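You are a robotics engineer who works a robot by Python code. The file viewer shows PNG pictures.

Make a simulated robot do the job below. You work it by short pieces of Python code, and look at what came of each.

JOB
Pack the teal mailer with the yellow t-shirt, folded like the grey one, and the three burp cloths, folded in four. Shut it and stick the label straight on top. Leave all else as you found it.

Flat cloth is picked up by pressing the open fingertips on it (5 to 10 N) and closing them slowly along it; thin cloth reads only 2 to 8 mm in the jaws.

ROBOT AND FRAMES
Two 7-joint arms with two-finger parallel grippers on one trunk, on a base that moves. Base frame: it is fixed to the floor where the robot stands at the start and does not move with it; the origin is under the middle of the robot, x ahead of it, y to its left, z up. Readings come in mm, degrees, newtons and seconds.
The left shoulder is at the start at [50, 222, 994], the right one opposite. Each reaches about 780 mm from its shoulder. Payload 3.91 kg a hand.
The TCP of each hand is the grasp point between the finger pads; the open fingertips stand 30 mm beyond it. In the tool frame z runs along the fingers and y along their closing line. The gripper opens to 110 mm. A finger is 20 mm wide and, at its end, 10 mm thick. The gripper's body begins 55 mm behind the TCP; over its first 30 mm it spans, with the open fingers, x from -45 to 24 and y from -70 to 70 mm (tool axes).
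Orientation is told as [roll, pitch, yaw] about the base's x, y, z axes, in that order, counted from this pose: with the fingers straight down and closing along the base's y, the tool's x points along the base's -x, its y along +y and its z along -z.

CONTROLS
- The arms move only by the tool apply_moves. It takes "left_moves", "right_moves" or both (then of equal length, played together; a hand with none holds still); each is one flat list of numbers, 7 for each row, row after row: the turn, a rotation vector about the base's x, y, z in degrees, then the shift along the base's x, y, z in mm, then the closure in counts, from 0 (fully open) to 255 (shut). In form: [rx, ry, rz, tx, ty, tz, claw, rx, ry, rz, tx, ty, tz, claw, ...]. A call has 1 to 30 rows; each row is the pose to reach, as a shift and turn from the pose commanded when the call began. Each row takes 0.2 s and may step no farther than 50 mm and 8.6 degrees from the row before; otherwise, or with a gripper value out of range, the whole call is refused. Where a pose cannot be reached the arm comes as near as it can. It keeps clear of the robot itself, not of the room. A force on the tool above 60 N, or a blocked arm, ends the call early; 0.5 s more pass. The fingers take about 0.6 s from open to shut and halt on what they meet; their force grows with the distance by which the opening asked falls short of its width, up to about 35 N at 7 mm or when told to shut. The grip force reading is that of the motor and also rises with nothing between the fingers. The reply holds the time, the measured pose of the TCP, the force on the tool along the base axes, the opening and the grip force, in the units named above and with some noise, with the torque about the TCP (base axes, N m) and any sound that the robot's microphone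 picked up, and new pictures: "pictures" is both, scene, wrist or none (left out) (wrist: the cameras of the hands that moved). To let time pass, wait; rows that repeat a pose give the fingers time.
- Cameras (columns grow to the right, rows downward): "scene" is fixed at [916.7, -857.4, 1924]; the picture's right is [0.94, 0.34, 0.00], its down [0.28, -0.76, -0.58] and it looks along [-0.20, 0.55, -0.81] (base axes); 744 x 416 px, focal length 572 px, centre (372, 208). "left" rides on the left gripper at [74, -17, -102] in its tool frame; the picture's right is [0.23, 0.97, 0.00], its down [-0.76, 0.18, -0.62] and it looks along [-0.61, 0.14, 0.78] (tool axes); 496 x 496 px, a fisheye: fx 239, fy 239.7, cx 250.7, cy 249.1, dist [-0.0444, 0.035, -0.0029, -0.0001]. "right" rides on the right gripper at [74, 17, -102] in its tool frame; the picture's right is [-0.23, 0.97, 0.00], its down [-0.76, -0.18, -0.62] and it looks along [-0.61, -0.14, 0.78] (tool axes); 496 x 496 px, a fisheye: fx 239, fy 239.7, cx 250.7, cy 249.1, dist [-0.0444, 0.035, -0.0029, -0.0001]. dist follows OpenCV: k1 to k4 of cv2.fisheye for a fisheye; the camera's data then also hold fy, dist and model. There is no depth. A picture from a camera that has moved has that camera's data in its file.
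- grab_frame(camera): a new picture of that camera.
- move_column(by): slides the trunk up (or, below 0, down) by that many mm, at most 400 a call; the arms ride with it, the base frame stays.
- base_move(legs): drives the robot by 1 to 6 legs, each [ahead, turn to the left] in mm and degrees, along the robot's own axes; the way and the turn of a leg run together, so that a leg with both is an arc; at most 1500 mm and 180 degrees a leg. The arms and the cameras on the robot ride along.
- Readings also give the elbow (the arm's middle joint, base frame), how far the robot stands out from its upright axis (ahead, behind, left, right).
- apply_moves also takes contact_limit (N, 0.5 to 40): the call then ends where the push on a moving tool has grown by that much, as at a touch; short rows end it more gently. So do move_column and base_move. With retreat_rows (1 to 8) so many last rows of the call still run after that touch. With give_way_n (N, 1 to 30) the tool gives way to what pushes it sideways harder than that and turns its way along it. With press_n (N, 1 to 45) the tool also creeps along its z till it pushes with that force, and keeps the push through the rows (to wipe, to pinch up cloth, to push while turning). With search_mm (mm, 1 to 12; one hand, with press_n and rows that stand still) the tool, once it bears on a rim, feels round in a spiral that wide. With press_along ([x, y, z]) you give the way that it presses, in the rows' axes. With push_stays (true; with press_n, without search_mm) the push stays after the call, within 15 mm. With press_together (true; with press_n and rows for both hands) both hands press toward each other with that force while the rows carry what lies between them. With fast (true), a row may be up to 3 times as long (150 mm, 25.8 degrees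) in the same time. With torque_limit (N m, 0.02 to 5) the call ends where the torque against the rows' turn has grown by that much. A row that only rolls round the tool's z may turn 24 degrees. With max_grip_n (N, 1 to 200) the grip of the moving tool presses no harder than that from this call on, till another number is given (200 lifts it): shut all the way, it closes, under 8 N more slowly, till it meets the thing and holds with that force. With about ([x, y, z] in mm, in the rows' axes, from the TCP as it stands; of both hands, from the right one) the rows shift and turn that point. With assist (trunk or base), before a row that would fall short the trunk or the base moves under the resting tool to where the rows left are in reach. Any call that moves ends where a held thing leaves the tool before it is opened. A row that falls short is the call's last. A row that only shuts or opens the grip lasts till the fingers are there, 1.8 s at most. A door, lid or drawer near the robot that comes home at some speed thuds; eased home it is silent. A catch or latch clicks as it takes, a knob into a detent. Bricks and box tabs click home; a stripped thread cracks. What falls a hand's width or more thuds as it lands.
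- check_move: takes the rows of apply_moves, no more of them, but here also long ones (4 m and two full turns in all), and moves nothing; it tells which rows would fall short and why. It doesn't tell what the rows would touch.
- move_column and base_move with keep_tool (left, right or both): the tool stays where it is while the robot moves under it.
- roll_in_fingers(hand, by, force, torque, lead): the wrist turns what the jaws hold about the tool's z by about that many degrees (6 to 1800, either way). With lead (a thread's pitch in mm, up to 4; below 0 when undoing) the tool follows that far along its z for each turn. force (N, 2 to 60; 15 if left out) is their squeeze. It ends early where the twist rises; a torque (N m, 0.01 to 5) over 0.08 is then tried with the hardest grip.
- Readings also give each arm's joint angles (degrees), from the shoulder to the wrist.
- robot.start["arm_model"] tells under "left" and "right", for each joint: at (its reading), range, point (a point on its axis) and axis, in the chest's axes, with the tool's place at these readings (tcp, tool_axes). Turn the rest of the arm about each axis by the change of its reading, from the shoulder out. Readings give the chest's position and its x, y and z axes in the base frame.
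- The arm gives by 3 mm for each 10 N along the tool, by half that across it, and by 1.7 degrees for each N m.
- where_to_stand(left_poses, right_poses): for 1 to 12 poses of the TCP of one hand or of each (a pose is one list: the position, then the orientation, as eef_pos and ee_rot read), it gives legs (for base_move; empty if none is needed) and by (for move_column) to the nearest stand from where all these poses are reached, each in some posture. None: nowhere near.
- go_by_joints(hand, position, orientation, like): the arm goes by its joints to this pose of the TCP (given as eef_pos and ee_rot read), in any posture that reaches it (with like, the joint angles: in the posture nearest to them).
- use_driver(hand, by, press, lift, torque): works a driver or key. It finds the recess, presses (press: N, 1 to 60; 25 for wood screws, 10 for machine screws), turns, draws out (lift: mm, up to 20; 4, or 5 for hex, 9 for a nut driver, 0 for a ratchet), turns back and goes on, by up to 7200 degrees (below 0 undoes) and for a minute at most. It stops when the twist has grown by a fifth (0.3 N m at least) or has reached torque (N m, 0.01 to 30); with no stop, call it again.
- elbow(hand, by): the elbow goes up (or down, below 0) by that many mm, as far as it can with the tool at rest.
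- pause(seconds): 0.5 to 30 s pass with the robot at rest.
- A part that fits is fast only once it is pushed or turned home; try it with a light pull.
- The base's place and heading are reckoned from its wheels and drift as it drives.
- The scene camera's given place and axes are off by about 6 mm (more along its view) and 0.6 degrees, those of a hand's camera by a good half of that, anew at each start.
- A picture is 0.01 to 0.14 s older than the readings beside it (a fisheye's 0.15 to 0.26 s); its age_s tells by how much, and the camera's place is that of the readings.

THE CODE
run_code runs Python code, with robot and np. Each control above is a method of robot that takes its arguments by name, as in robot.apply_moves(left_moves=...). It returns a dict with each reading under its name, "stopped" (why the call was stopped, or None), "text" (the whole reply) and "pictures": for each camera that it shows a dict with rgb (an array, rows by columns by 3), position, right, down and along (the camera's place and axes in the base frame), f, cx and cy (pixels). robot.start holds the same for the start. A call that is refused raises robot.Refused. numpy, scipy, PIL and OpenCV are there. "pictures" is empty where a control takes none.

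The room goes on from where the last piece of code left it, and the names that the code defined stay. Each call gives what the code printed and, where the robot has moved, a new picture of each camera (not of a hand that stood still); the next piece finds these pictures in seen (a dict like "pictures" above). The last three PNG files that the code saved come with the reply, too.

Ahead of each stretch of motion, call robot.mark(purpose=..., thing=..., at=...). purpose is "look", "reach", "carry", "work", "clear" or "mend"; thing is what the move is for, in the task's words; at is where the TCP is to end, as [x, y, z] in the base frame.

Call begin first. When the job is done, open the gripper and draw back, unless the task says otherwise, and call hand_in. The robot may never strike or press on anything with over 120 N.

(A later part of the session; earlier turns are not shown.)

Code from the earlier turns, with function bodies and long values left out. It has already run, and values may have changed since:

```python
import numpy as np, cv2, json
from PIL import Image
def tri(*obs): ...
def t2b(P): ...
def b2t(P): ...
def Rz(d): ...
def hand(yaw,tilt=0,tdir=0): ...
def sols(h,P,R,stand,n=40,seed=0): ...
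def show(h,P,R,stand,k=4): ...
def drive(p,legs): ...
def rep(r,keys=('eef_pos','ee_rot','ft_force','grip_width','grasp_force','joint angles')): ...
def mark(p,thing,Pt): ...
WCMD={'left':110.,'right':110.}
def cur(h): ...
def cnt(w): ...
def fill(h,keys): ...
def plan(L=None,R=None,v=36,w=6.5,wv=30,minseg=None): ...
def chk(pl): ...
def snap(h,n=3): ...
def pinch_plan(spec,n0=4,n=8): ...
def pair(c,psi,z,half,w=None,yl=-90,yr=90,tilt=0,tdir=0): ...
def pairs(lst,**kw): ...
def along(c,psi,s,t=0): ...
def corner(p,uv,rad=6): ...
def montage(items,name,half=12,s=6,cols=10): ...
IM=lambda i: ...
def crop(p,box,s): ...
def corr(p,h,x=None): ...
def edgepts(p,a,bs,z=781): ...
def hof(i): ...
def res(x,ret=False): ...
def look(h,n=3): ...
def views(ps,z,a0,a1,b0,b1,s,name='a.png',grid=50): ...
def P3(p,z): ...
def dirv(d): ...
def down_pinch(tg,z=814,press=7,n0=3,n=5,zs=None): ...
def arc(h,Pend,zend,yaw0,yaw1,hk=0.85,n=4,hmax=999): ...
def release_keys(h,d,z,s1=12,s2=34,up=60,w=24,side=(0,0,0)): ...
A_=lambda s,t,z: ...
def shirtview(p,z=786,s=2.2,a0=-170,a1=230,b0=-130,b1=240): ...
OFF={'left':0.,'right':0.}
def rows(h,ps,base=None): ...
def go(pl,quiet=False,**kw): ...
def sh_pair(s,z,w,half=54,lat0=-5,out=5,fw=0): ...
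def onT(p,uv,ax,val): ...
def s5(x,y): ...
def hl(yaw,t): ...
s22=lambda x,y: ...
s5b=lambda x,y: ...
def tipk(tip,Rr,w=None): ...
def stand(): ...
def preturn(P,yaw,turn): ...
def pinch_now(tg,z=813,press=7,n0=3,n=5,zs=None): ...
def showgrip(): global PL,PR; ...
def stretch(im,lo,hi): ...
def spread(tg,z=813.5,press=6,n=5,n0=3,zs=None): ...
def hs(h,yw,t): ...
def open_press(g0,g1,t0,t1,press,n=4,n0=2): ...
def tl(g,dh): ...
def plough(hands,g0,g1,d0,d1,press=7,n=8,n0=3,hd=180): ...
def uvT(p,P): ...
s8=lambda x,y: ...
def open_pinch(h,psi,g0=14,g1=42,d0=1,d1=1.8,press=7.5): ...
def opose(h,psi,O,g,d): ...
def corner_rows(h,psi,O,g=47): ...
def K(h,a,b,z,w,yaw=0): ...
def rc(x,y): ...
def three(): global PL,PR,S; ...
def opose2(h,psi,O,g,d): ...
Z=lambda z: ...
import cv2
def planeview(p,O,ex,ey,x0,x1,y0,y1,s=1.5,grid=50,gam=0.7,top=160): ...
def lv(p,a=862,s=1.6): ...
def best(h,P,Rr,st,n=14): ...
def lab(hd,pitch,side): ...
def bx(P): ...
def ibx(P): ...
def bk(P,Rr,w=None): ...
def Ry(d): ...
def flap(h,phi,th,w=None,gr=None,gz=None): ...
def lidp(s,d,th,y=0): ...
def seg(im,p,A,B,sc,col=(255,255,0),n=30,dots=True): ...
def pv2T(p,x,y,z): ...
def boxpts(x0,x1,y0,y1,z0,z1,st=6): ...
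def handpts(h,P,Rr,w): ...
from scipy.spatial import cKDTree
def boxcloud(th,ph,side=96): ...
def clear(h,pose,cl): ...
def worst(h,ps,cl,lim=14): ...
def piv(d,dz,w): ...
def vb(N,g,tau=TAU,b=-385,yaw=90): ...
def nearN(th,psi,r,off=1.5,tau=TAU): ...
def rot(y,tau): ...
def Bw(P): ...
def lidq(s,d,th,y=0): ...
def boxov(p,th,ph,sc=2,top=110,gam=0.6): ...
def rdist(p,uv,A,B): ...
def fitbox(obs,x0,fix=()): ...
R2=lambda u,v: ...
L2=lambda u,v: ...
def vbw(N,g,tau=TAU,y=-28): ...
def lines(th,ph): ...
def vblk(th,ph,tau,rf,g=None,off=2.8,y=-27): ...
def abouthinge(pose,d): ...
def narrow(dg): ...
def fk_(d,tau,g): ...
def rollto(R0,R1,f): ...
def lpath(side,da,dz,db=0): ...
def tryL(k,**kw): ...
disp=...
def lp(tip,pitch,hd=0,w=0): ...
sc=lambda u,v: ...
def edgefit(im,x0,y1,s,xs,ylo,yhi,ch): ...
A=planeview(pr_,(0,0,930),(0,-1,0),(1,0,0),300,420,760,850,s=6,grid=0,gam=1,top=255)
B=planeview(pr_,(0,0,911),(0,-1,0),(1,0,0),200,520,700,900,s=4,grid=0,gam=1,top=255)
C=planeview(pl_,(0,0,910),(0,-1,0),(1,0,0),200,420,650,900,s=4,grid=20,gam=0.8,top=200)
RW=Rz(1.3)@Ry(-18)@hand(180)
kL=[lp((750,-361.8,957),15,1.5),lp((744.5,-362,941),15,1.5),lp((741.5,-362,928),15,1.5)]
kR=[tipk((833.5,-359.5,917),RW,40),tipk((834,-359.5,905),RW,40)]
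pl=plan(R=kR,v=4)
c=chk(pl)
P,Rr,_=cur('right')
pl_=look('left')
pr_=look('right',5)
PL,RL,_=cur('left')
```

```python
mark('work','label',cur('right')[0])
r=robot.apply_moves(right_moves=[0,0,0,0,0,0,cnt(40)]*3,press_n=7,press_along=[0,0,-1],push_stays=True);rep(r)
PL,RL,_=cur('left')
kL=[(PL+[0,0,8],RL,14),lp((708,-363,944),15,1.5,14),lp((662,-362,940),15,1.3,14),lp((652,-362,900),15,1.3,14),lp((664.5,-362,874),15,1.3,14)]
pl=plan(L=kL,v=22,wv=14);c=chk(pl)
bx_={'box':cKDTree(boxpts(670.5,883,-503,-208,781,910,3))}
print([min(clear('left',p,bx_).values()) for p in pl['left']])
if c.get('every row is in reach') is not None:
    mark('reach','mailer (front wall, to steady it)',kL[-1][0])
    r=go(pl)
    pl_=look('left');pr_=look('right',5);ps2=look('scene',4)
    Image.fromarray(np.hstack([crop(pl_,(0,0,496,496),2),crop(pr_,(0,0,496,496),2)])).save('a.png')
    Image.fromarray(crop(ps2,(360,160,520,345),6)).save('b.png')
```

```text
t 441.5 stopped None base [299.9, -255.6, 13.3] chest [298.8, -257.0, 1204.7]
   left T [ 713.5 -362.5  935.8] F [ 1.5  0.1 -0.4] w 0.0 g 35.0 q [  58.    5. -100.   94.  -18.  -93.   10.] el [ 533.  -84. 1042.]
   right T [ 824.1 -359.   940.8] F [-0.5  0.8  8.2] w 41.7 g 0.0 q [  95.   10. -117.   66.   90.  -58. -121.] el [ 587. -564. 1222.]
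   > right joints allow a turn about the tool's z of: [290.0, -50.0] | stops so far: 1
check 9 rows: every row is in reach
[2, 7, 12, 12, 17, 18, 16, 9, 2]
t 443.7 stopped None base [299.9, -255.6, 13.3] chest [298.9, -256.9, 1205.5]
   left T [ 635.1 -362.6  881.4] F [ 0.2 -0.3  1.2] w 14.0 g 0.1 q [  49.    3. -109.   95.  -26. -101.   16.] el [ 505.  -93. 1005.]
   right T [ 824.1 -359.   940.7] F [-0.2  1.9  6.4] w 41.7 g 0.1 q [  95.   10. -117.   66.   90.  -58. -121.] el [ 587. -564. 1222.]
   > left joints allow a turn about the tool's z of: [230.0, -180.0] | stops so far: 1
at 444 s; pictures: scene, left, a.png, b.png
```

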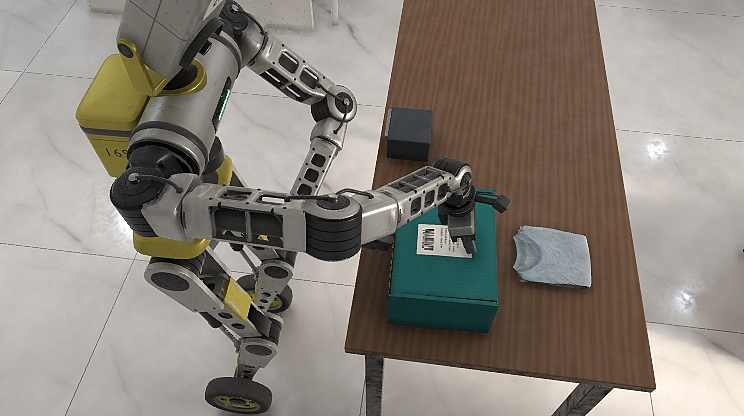

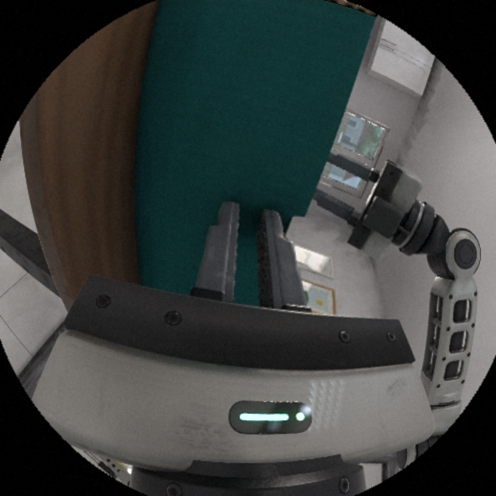

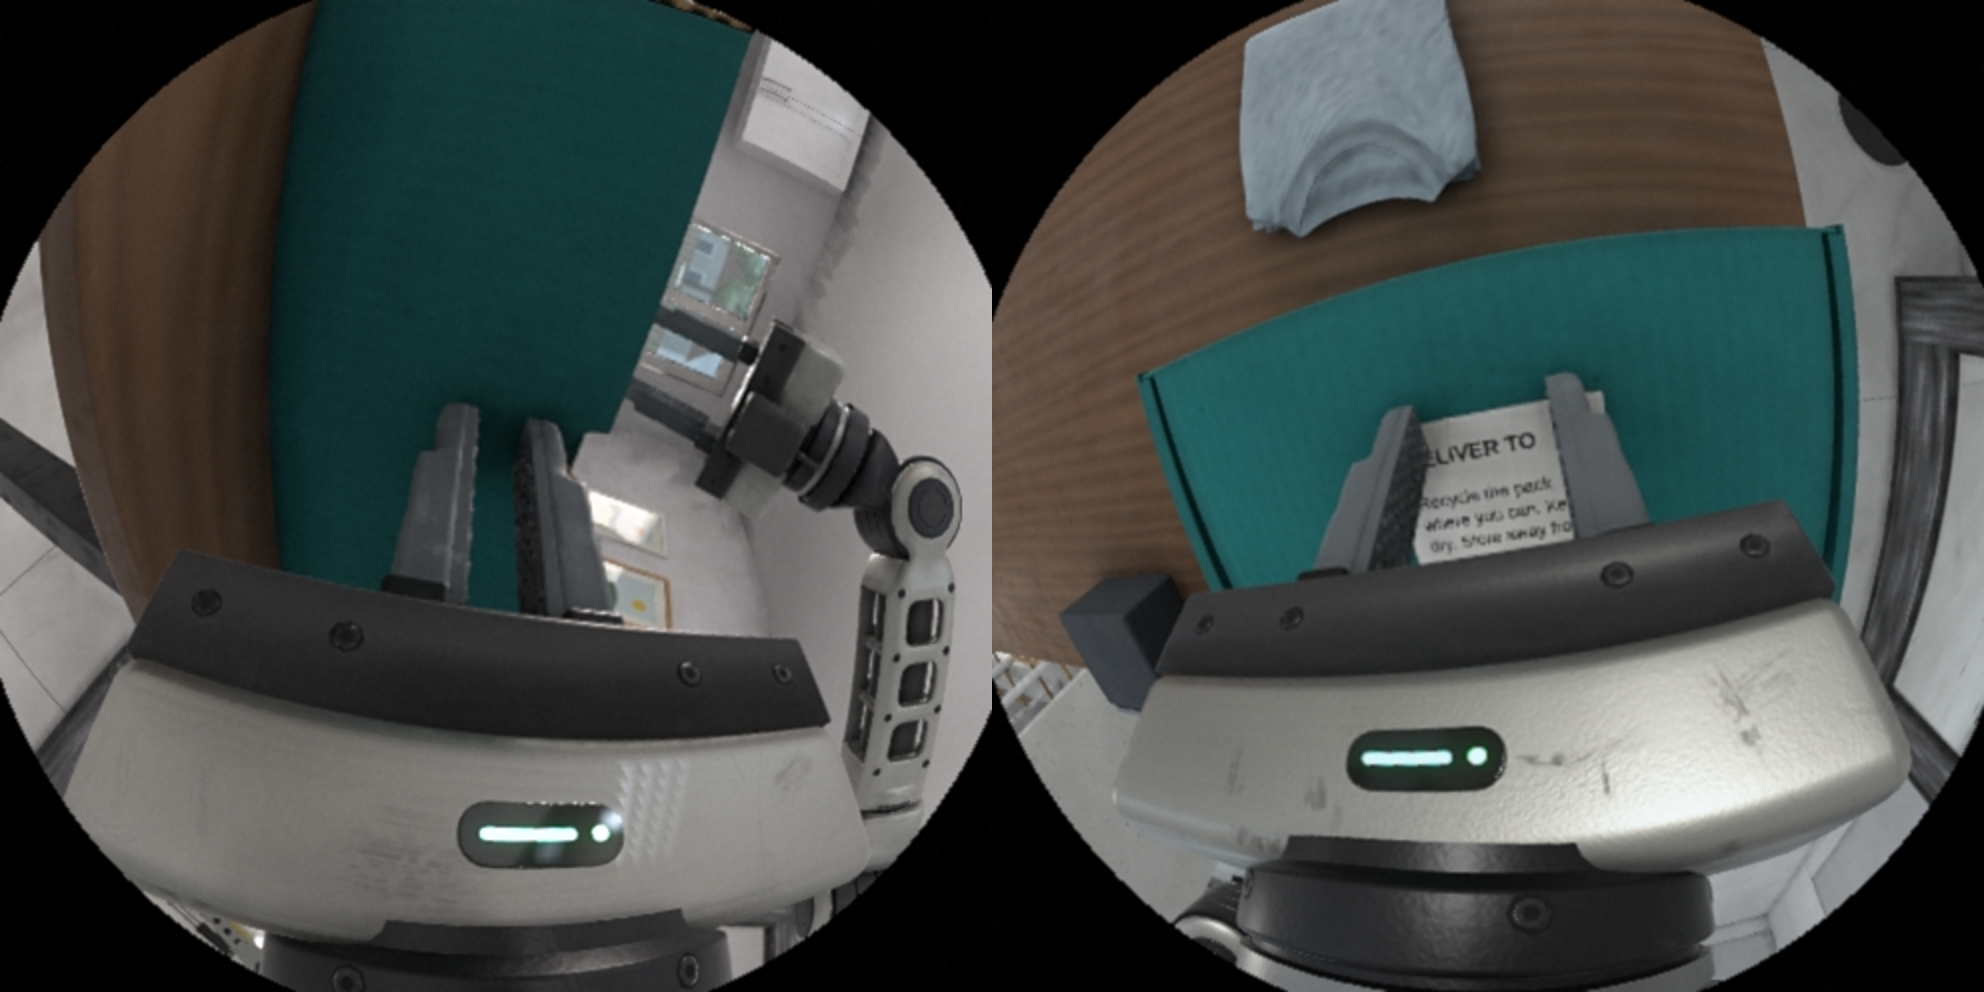

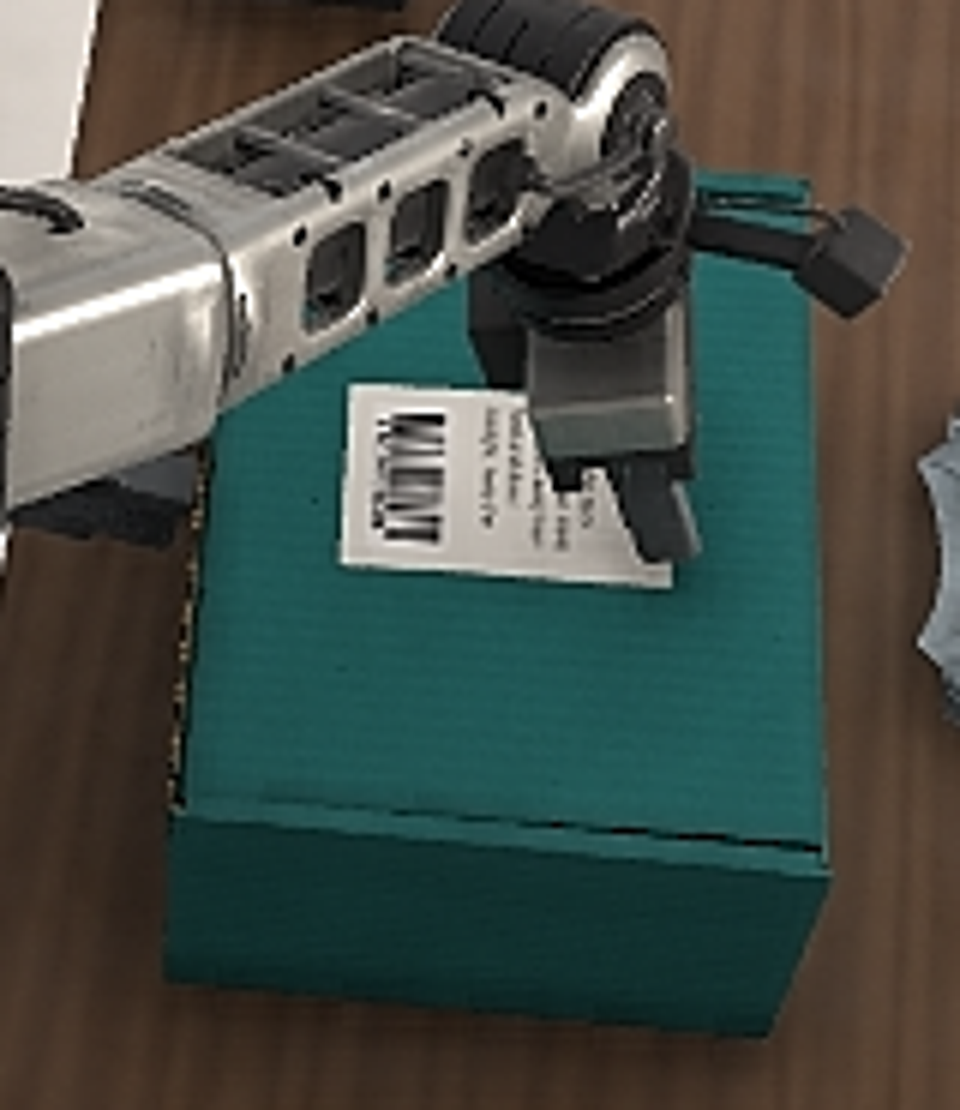

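```python
d=dirv(181.2);rw=[]
for s in[4,12,22,33,44,55,66,77,87,94,98]:
    rw+=[0,0,0]+[float(v) for v in t2b(d*s+[0,0,-0.028*s])]+[cnt(40)]
c=robot.check_move(right_moves=rw);print(c['text'])
if c.get('every row is in reach') is not None:
    mark('work','label',cur('right')[0]+d*98+[0,0,-3])
    r=robot.apply_moves(right_moves=rw,press_n=8,press_along=[0,0,-1]);rep(r)
    pr_=look('right',5);ps2=look('scene',4)
    Image.fromarray(planeview(pr_,(0,0,907),(0,-1,0),(1,0,0),200,520,670,900,s=4,grid=20,gam=0.8,top=220)).save('a.png')
    Image.fromarray(crop(ps2,(360,160,520,345),6)).save('b.png')
```

```text
every row is in reach
t 446.3 stopped None base [299.9, -255.6, 13.3] chest [298.8, -257.0, 1205.5]
   left T [ 633.4 -362.8  882. ] F [-4.6 -0.   2.4] w 14.0 g 0.1 q [  49.    3. -109.   96.  -26. -101.   16.] el [ 505.  -94. 1005.]
   right T [ 729.6 -361.4  937.5] F [ 5.5 -1.6  7.7] w 41.7 g 0.0 q [ 100.   17. -120.   95.   78.  -58.  -97.] el [ 579. -604. 1247.]
   > right joints allow a turn about the tool's z of: [280.0, -70.0] | stops so far: 1
at 446 s; pictures: scene, right, a.png, b.png
```

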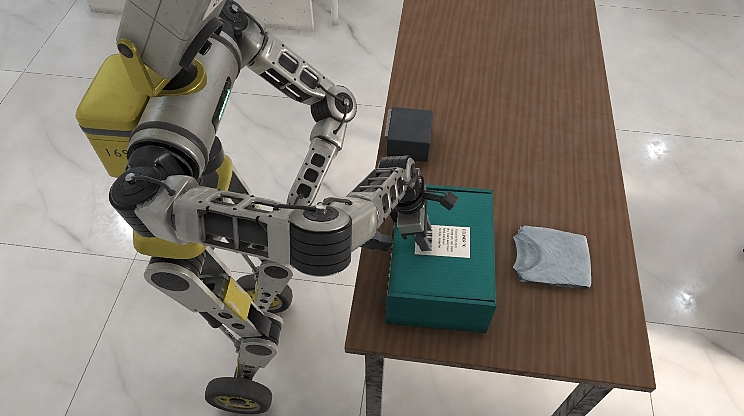

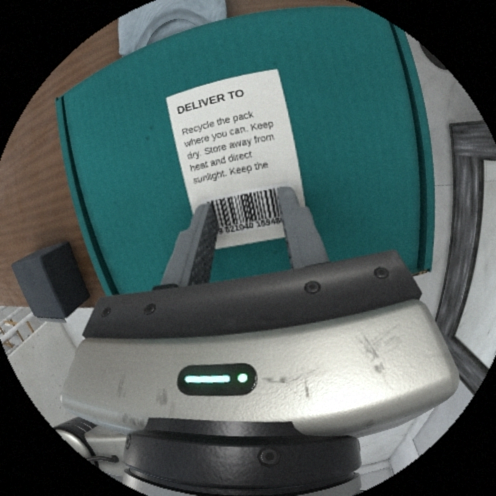

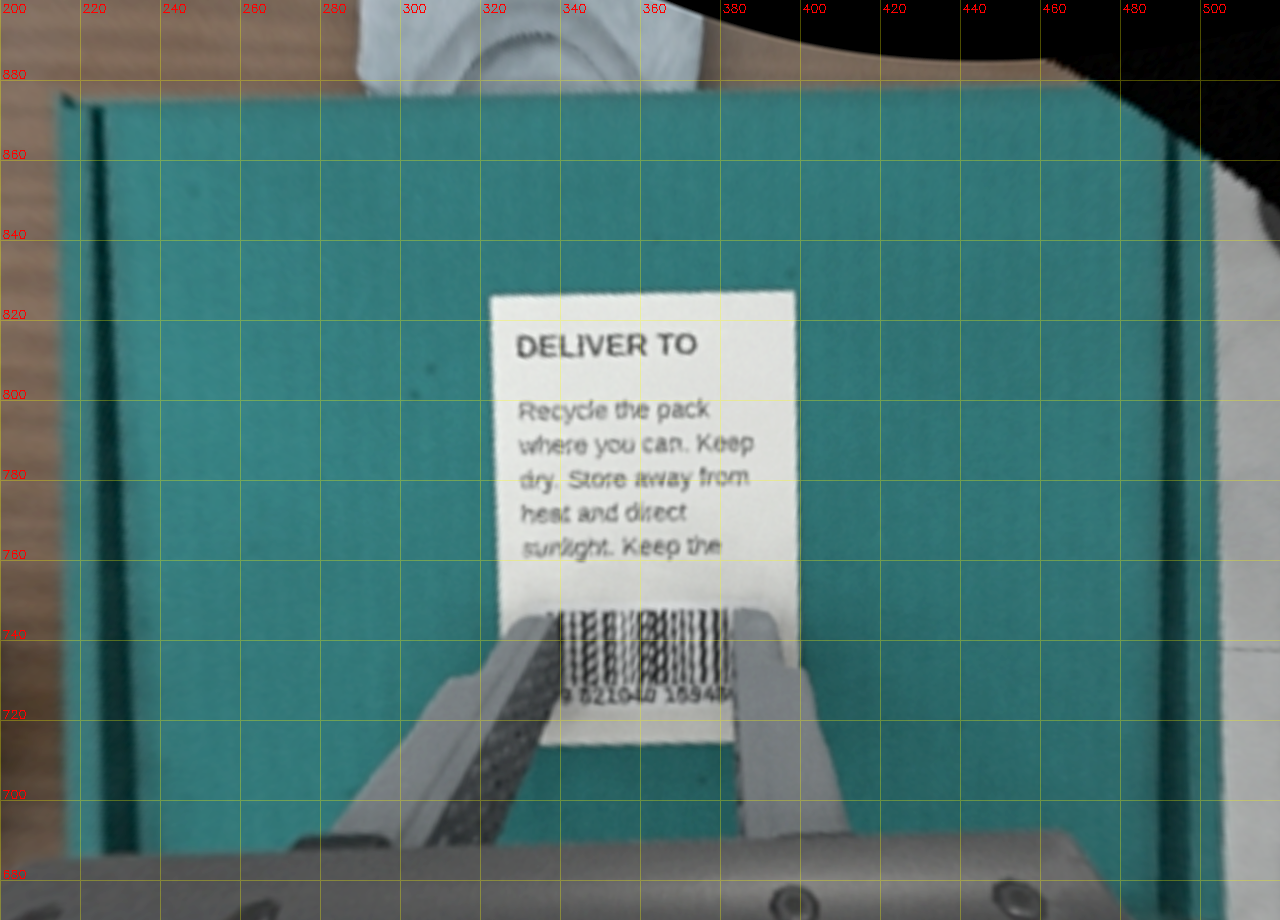

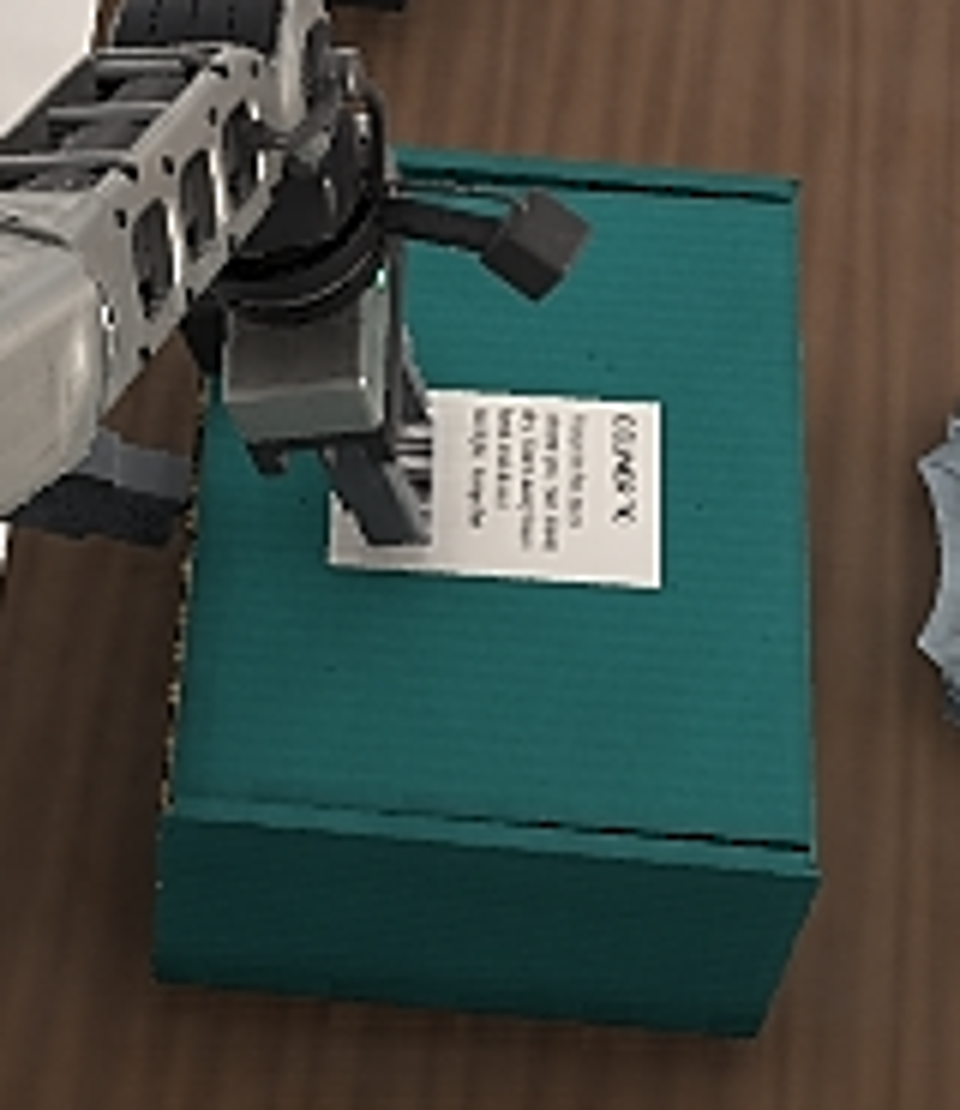

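```python
rw=[]
for s in[6,11,13]: rw+=[0,0,0]+[float(v) for v in t2b(d*s+[0,0,-0.028*s])]+[cnt(40)]
mark('work','label',cur('right')[0]+d*13)
r=robot.apply_moves(right_moves=rw,press_n=8,press_along=[0,0,-1]);rep(r)
OFF['right']=3.;WCMD['right']=40
PR,RR,_=cur('right');PL,RL,_=cur('left')
kR=[(PR+[0,0,30],RR,42),(PR+[-25,-70,100],RR,80),((640,-560,1080),RR,110)]
kL=[(PL+[-16,6,6],RL,16),((605,-280,935),lab(0,20,1),60),((590,-130,1000),lab(0,30,1),110)]
pl=plan(L=kL,R=kR,v=34,w=6);c=chk(pl)
obst={'box':cKDTree(boxpts(666,880,-503,-210,781,910,4)),'disp':disp['disp'],'table':disp['table']}
for h in('left','right'): print(h,[min(clear(h,p,obst).values()) for p in pl[h]])
if c.get('every row is in reach') is not None:
    mark('clear','mailer',kR[-1][0])
    r=go(pl)
    pl_=look('left');pr_=look('right',5);ps2=look('scene',6)
    Image.fromarray(np.hstack([crop(pl_,(0,0,496,496),2),crop(pr_,(0,0,496,496),2)])).save('a.png')
    Image.fromarray(crop(ps2,(360,95,610,345),5)).save('b.png')
    Image.fromarray(np.hstack([planeview(p,(0,0,907),(0,-1,0),(1,0,0),200,520,640,900,s=3,grid=20,gam=0.8,top=230) for p in(ps2,pr_)])).save('c.png')
```

```text
t 447.4 stopped None base [299.9, -255.6, 13.3] chest [298.8, -256.9, 1205.4]
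   left T [ 633.7 -362.8  882.1] F [-3.4 -0.5  2. ] w 14.0 g 0.1 q [  49.    3. -109.   96.  -26. -101.   16.] el [ 505.  -94. 1005.]
   right T [ 715.8 -361.8  936.6] F [3.6 0.3 5.8] w 41.7 g 0.0 q [ 101.   18. -120.   98.   76.  -59.  -95.] el [ 578. -608. 1249.]
   > right joints allow a turn about the tool's z of: [330.0, -80.0] | stops so far: 1
check 10 rows: left hand would fall short: row 8, 9, 10 (row 8: joint 4 at its end (1 is at the shoulder); short by 15.0 mm and 1.0 degrees; the last pose is in reach with the trunk moved by -300.0 mm; with assist the robot looks for a place from which the rows are in reach)
left [11, 17, 23, 39, 46, 54, 62, 78, 97, 108]
right [15, 39, 64, 87, 101, 112, 123, 132, 138, 141]
at 448 s; pictures: scene, right
```

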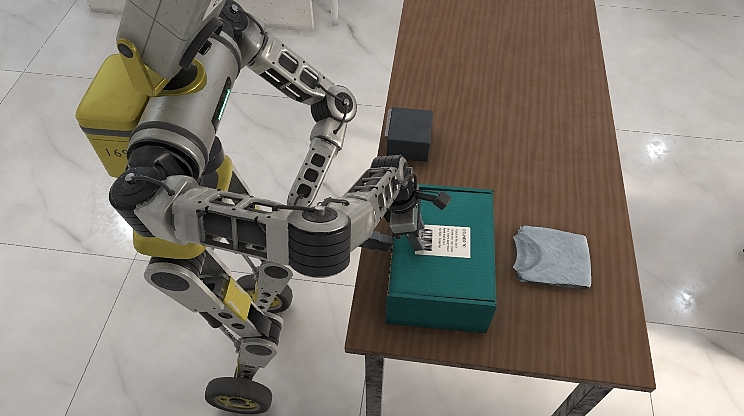

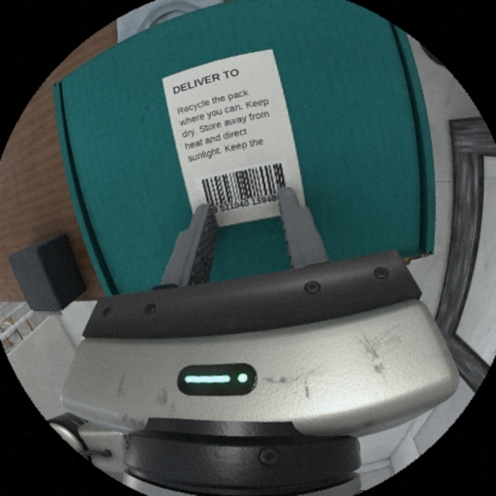

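```python
kL=[(PL+[-16,6,6],RL,16),((605,-270,925),lab(0,18,1),60),((600,-110,955),lab(0,22,1),110)]
pl=plan(L=kL,R=kR,v=34,w=6);c=chk(pl)
m={h:[min(clear(h,p,obst).values()) for p in pl[h]] for h in('left','right')};print(m)
if c.get('every row is in reach') is not None:
    mark('clear','mailer',kR[-1][0])
    r=go(pl)
    pl_=look('left');pr_=look('right',5);ps2=look('scene',6)
    Image.fromarray(np.hstack([crop(pl_,(0,0,496,496),2),crop(pr_,(0,0,496,496),2)])).save('a.png')
    Image.fromarray(crop(ps2,(360,95,610,345),5)).save('b.png')
    Image.fromarray(np.hstack([planeview(p,(0,0,907),(0,-1,0),(1,0,0),200,520,640,900,s=3,grid=20,gam=0.8,top=230) for p in(ps2,pr_)])).save('c.png')
```

```text
check 10 rows: every row is in reach
{'left': [11, 17, 23, 35, 44, 48, 54, 74, 82, 70], 'right': [15, 38, 64, 87, 101, 112, 123, 132, 138, 141]}
t 449.9 stopped None base [299.9, -255.6, 13.3] chest [299.4, -256.9, 1204.7]
   left T [ 601.7 -109.9  954.2] F [0.6 0.9 0.4] w 110.0 g 0.1 q [  65.   61. -118.  142.  -28.  -85.   17.] el [ 421.  161. 1128.]
   right T [ 636.9 -559.6 1078.5] F [ 0.7 -1.2 -0.1] w 107.8 g 0.0 q [ 126.   66. -119.  128.   89.  -75. -120.] el [ 414. -798. 1279.]
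   > left joints allow a turn about the tool's z of: [200.0, -170.0] | right joints allow a turn about the tool's z of: [290.0, -50.0] | stops so far: 1
at 450 s; pictures: scene, right, left, a.png, b.png, c.png
```

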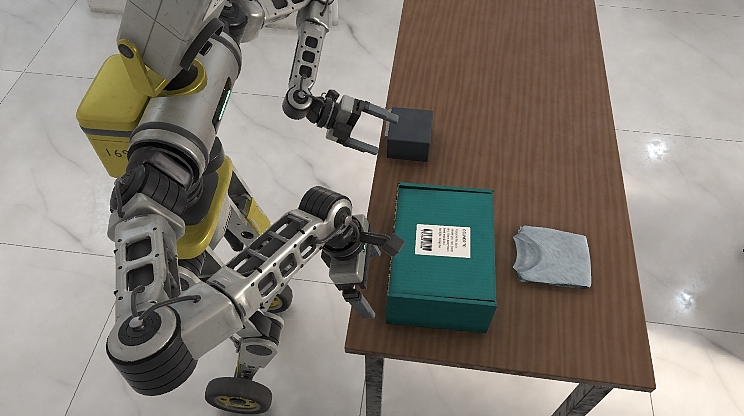

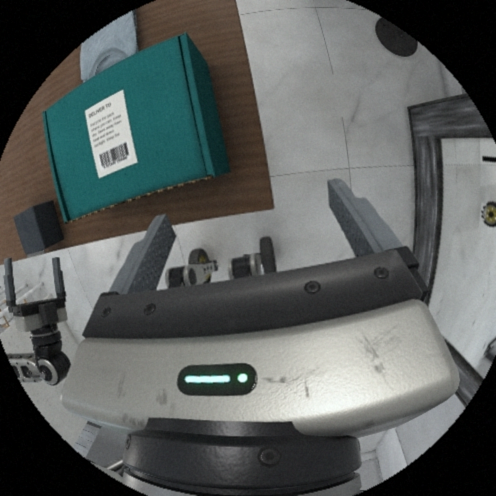

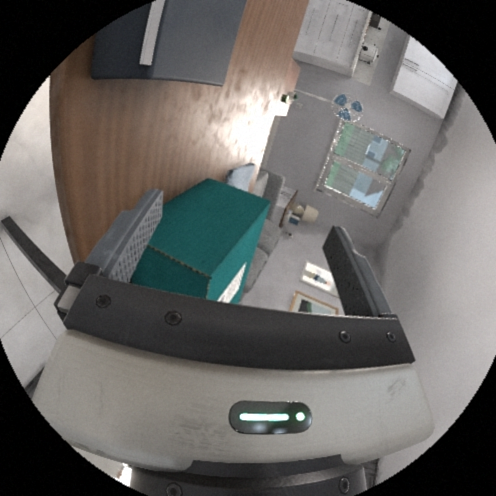

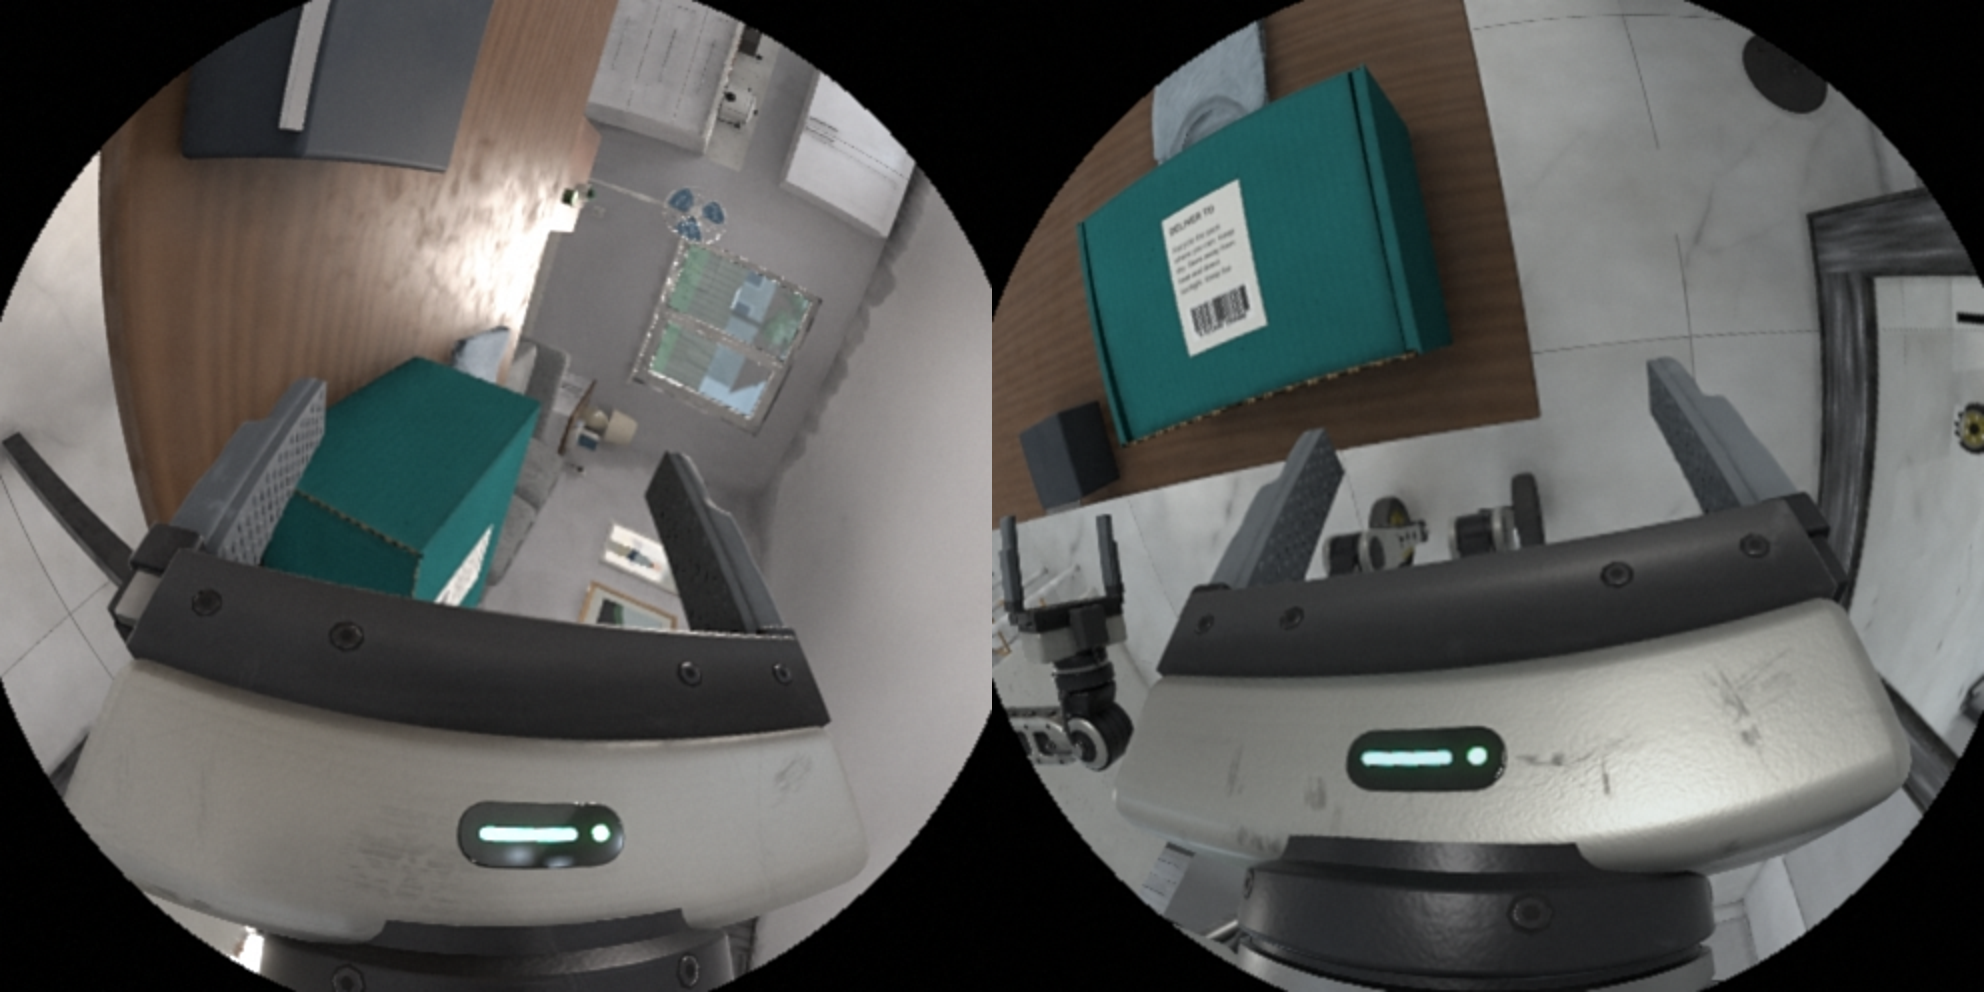

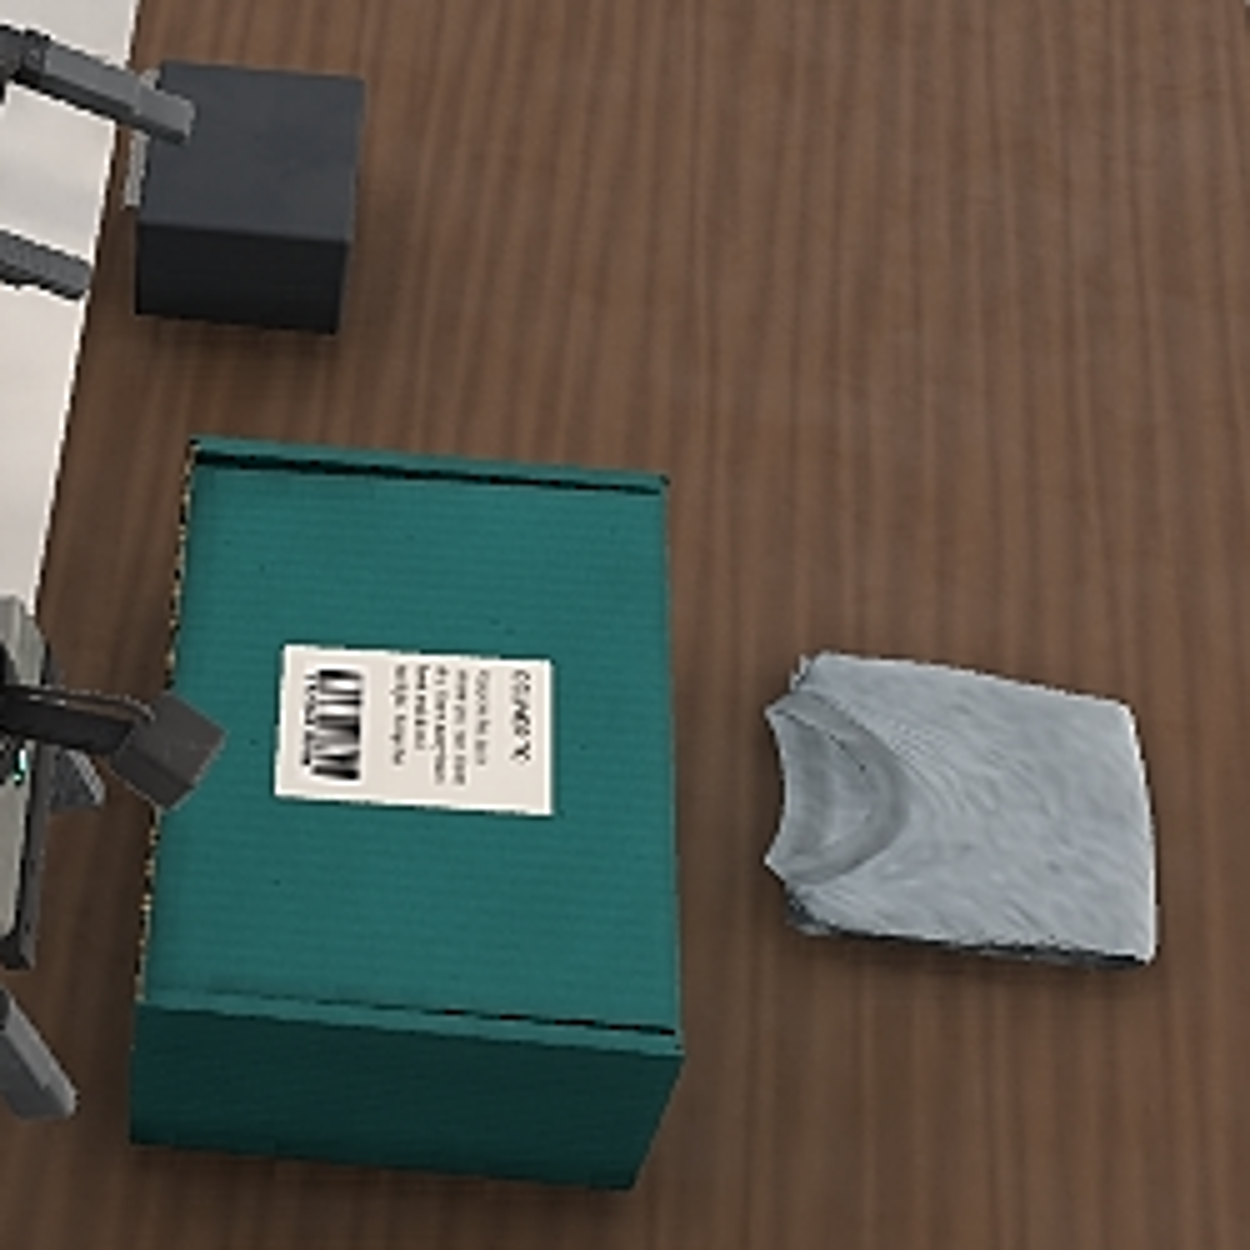

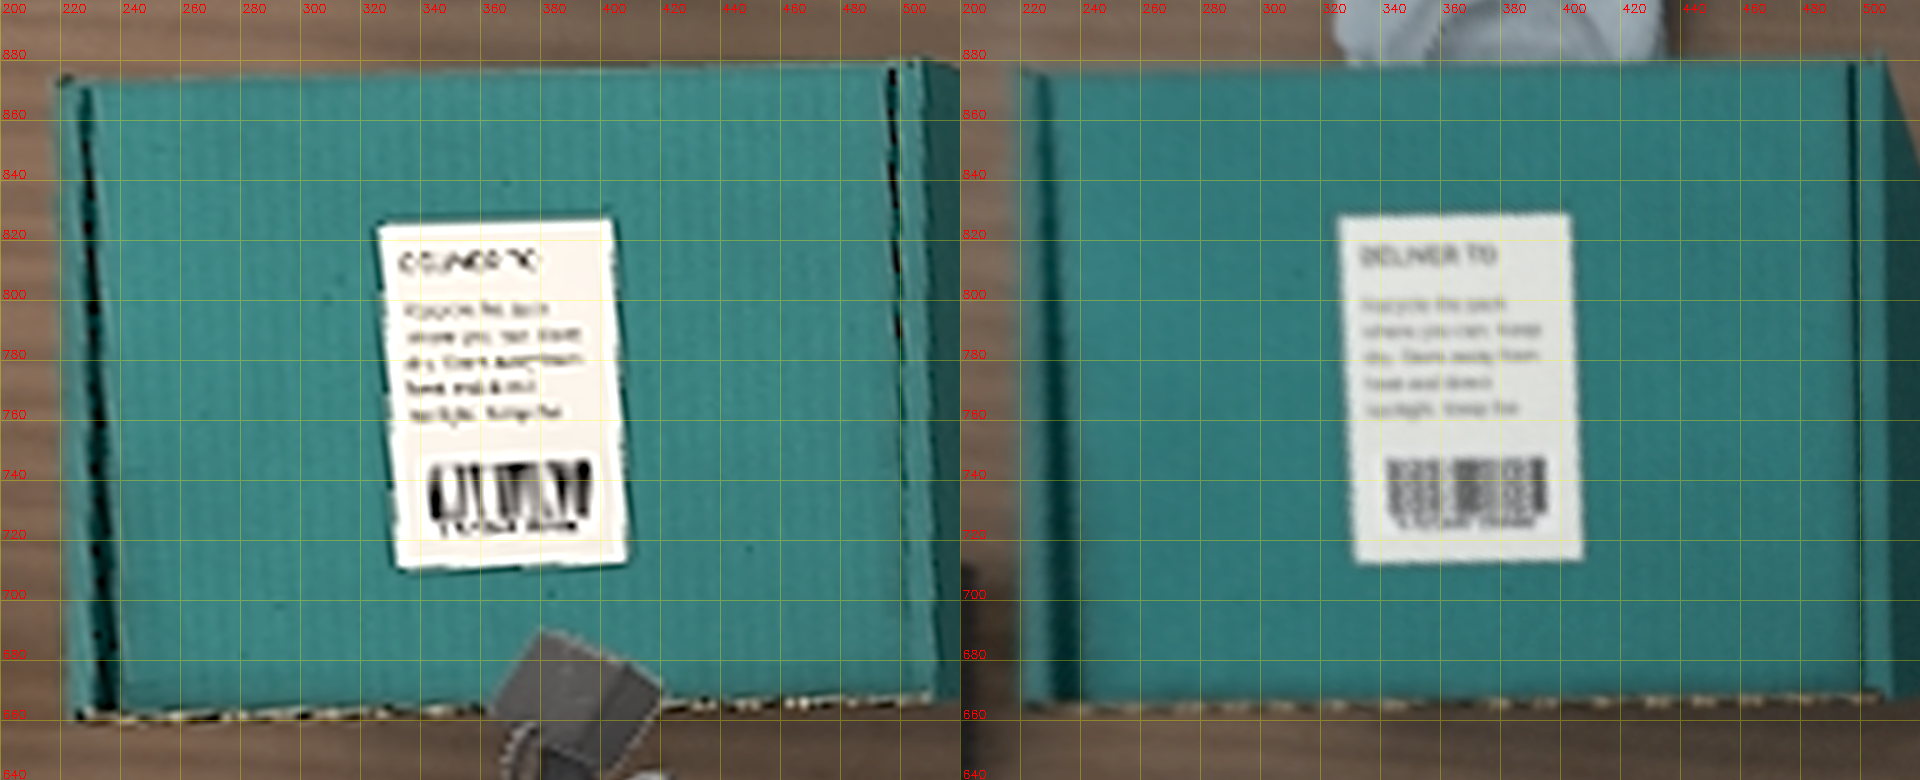

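```python
p0=robot.start['pictures']['scene'];p1=look('scene',3)
Image.fromarray(np.vstack([crop(p0,(0,0,744,416),2),crop(p1,(0,0,744,416),2)])).save('a.png')
```

```text
at 450 s; pictures: a.png
```

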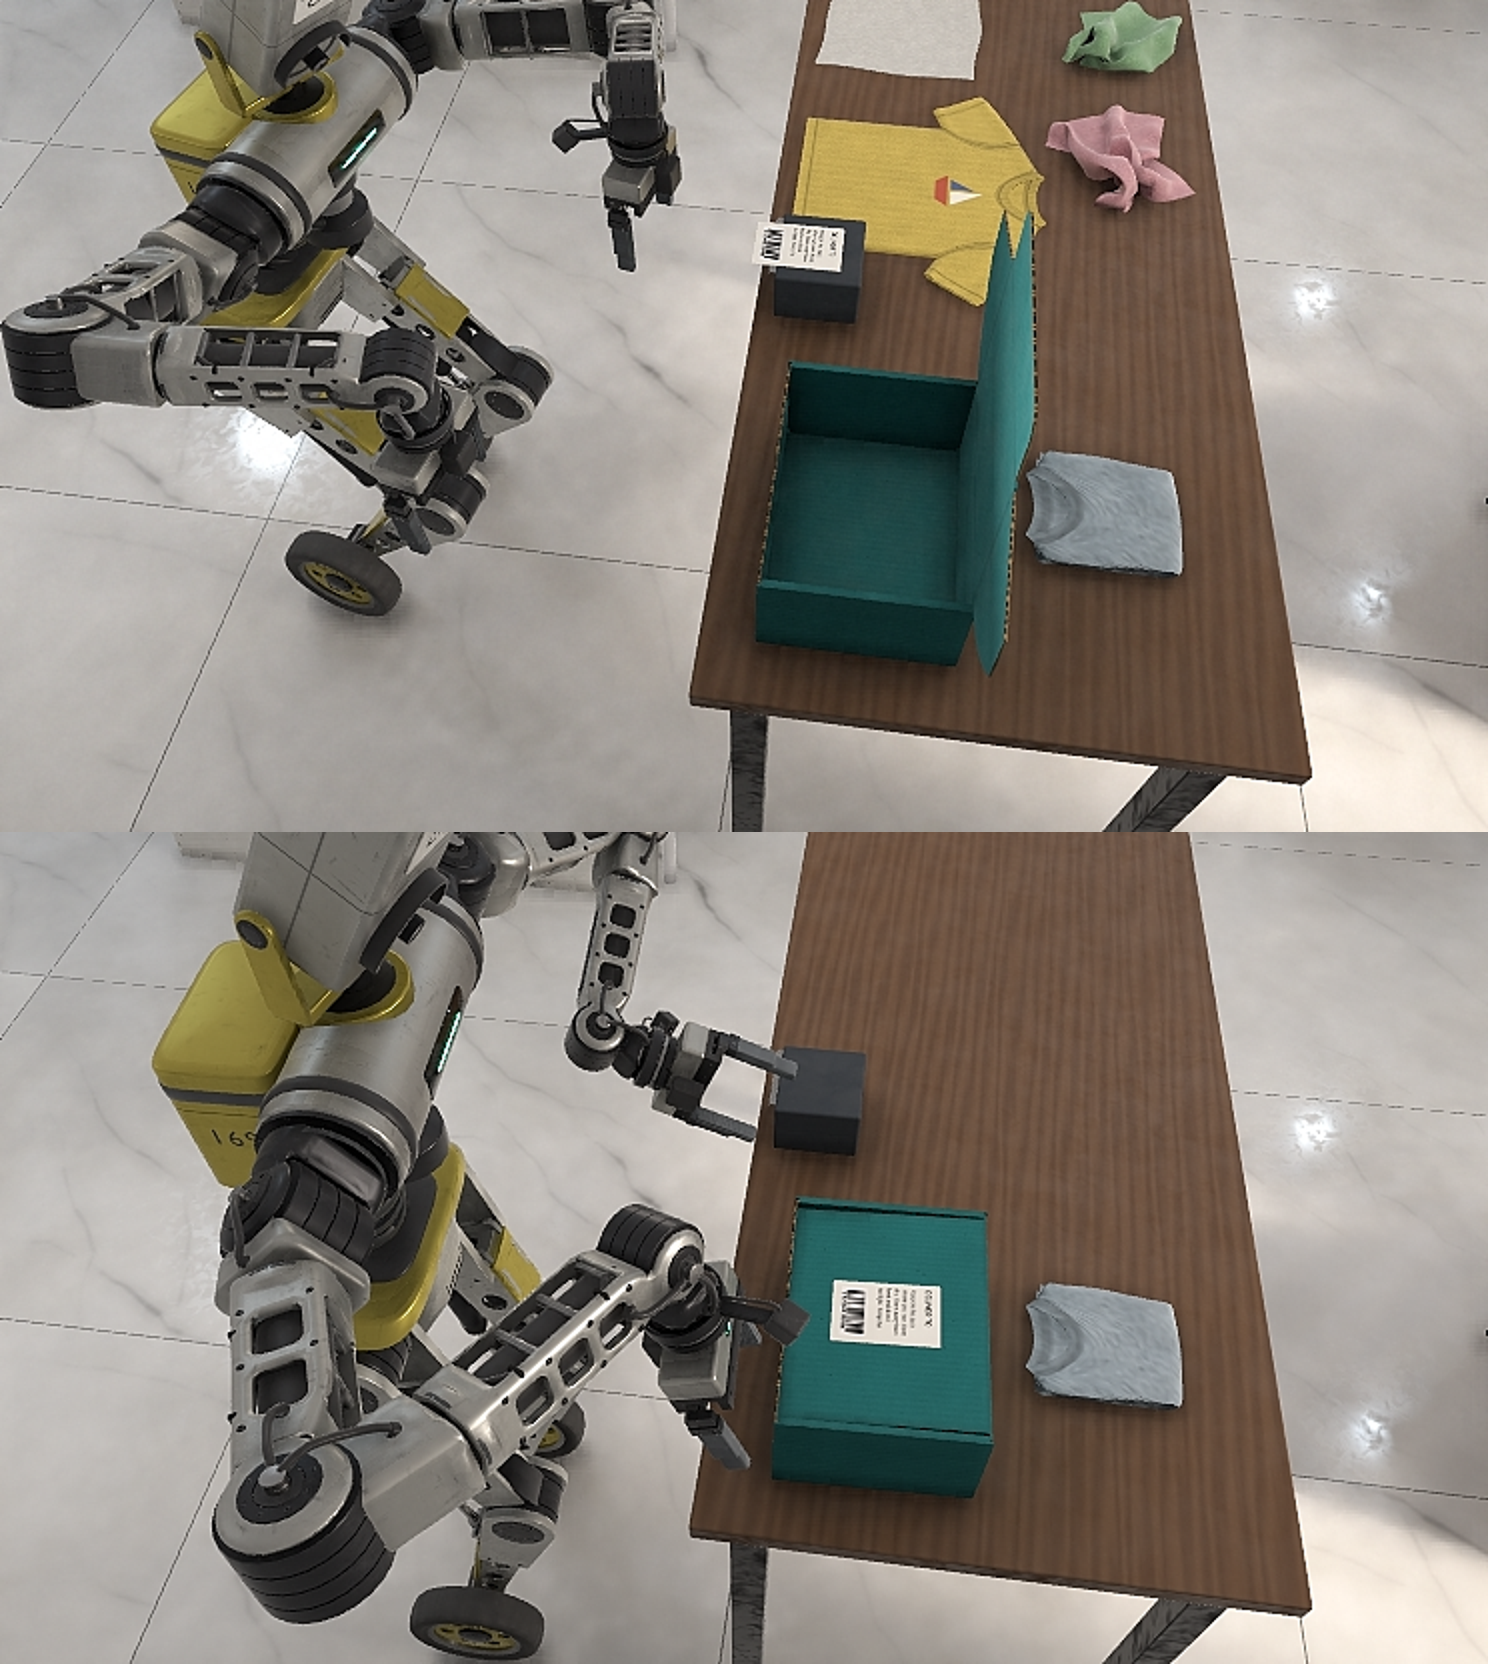

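Request:
hand_in()

```text
Handed in.
```

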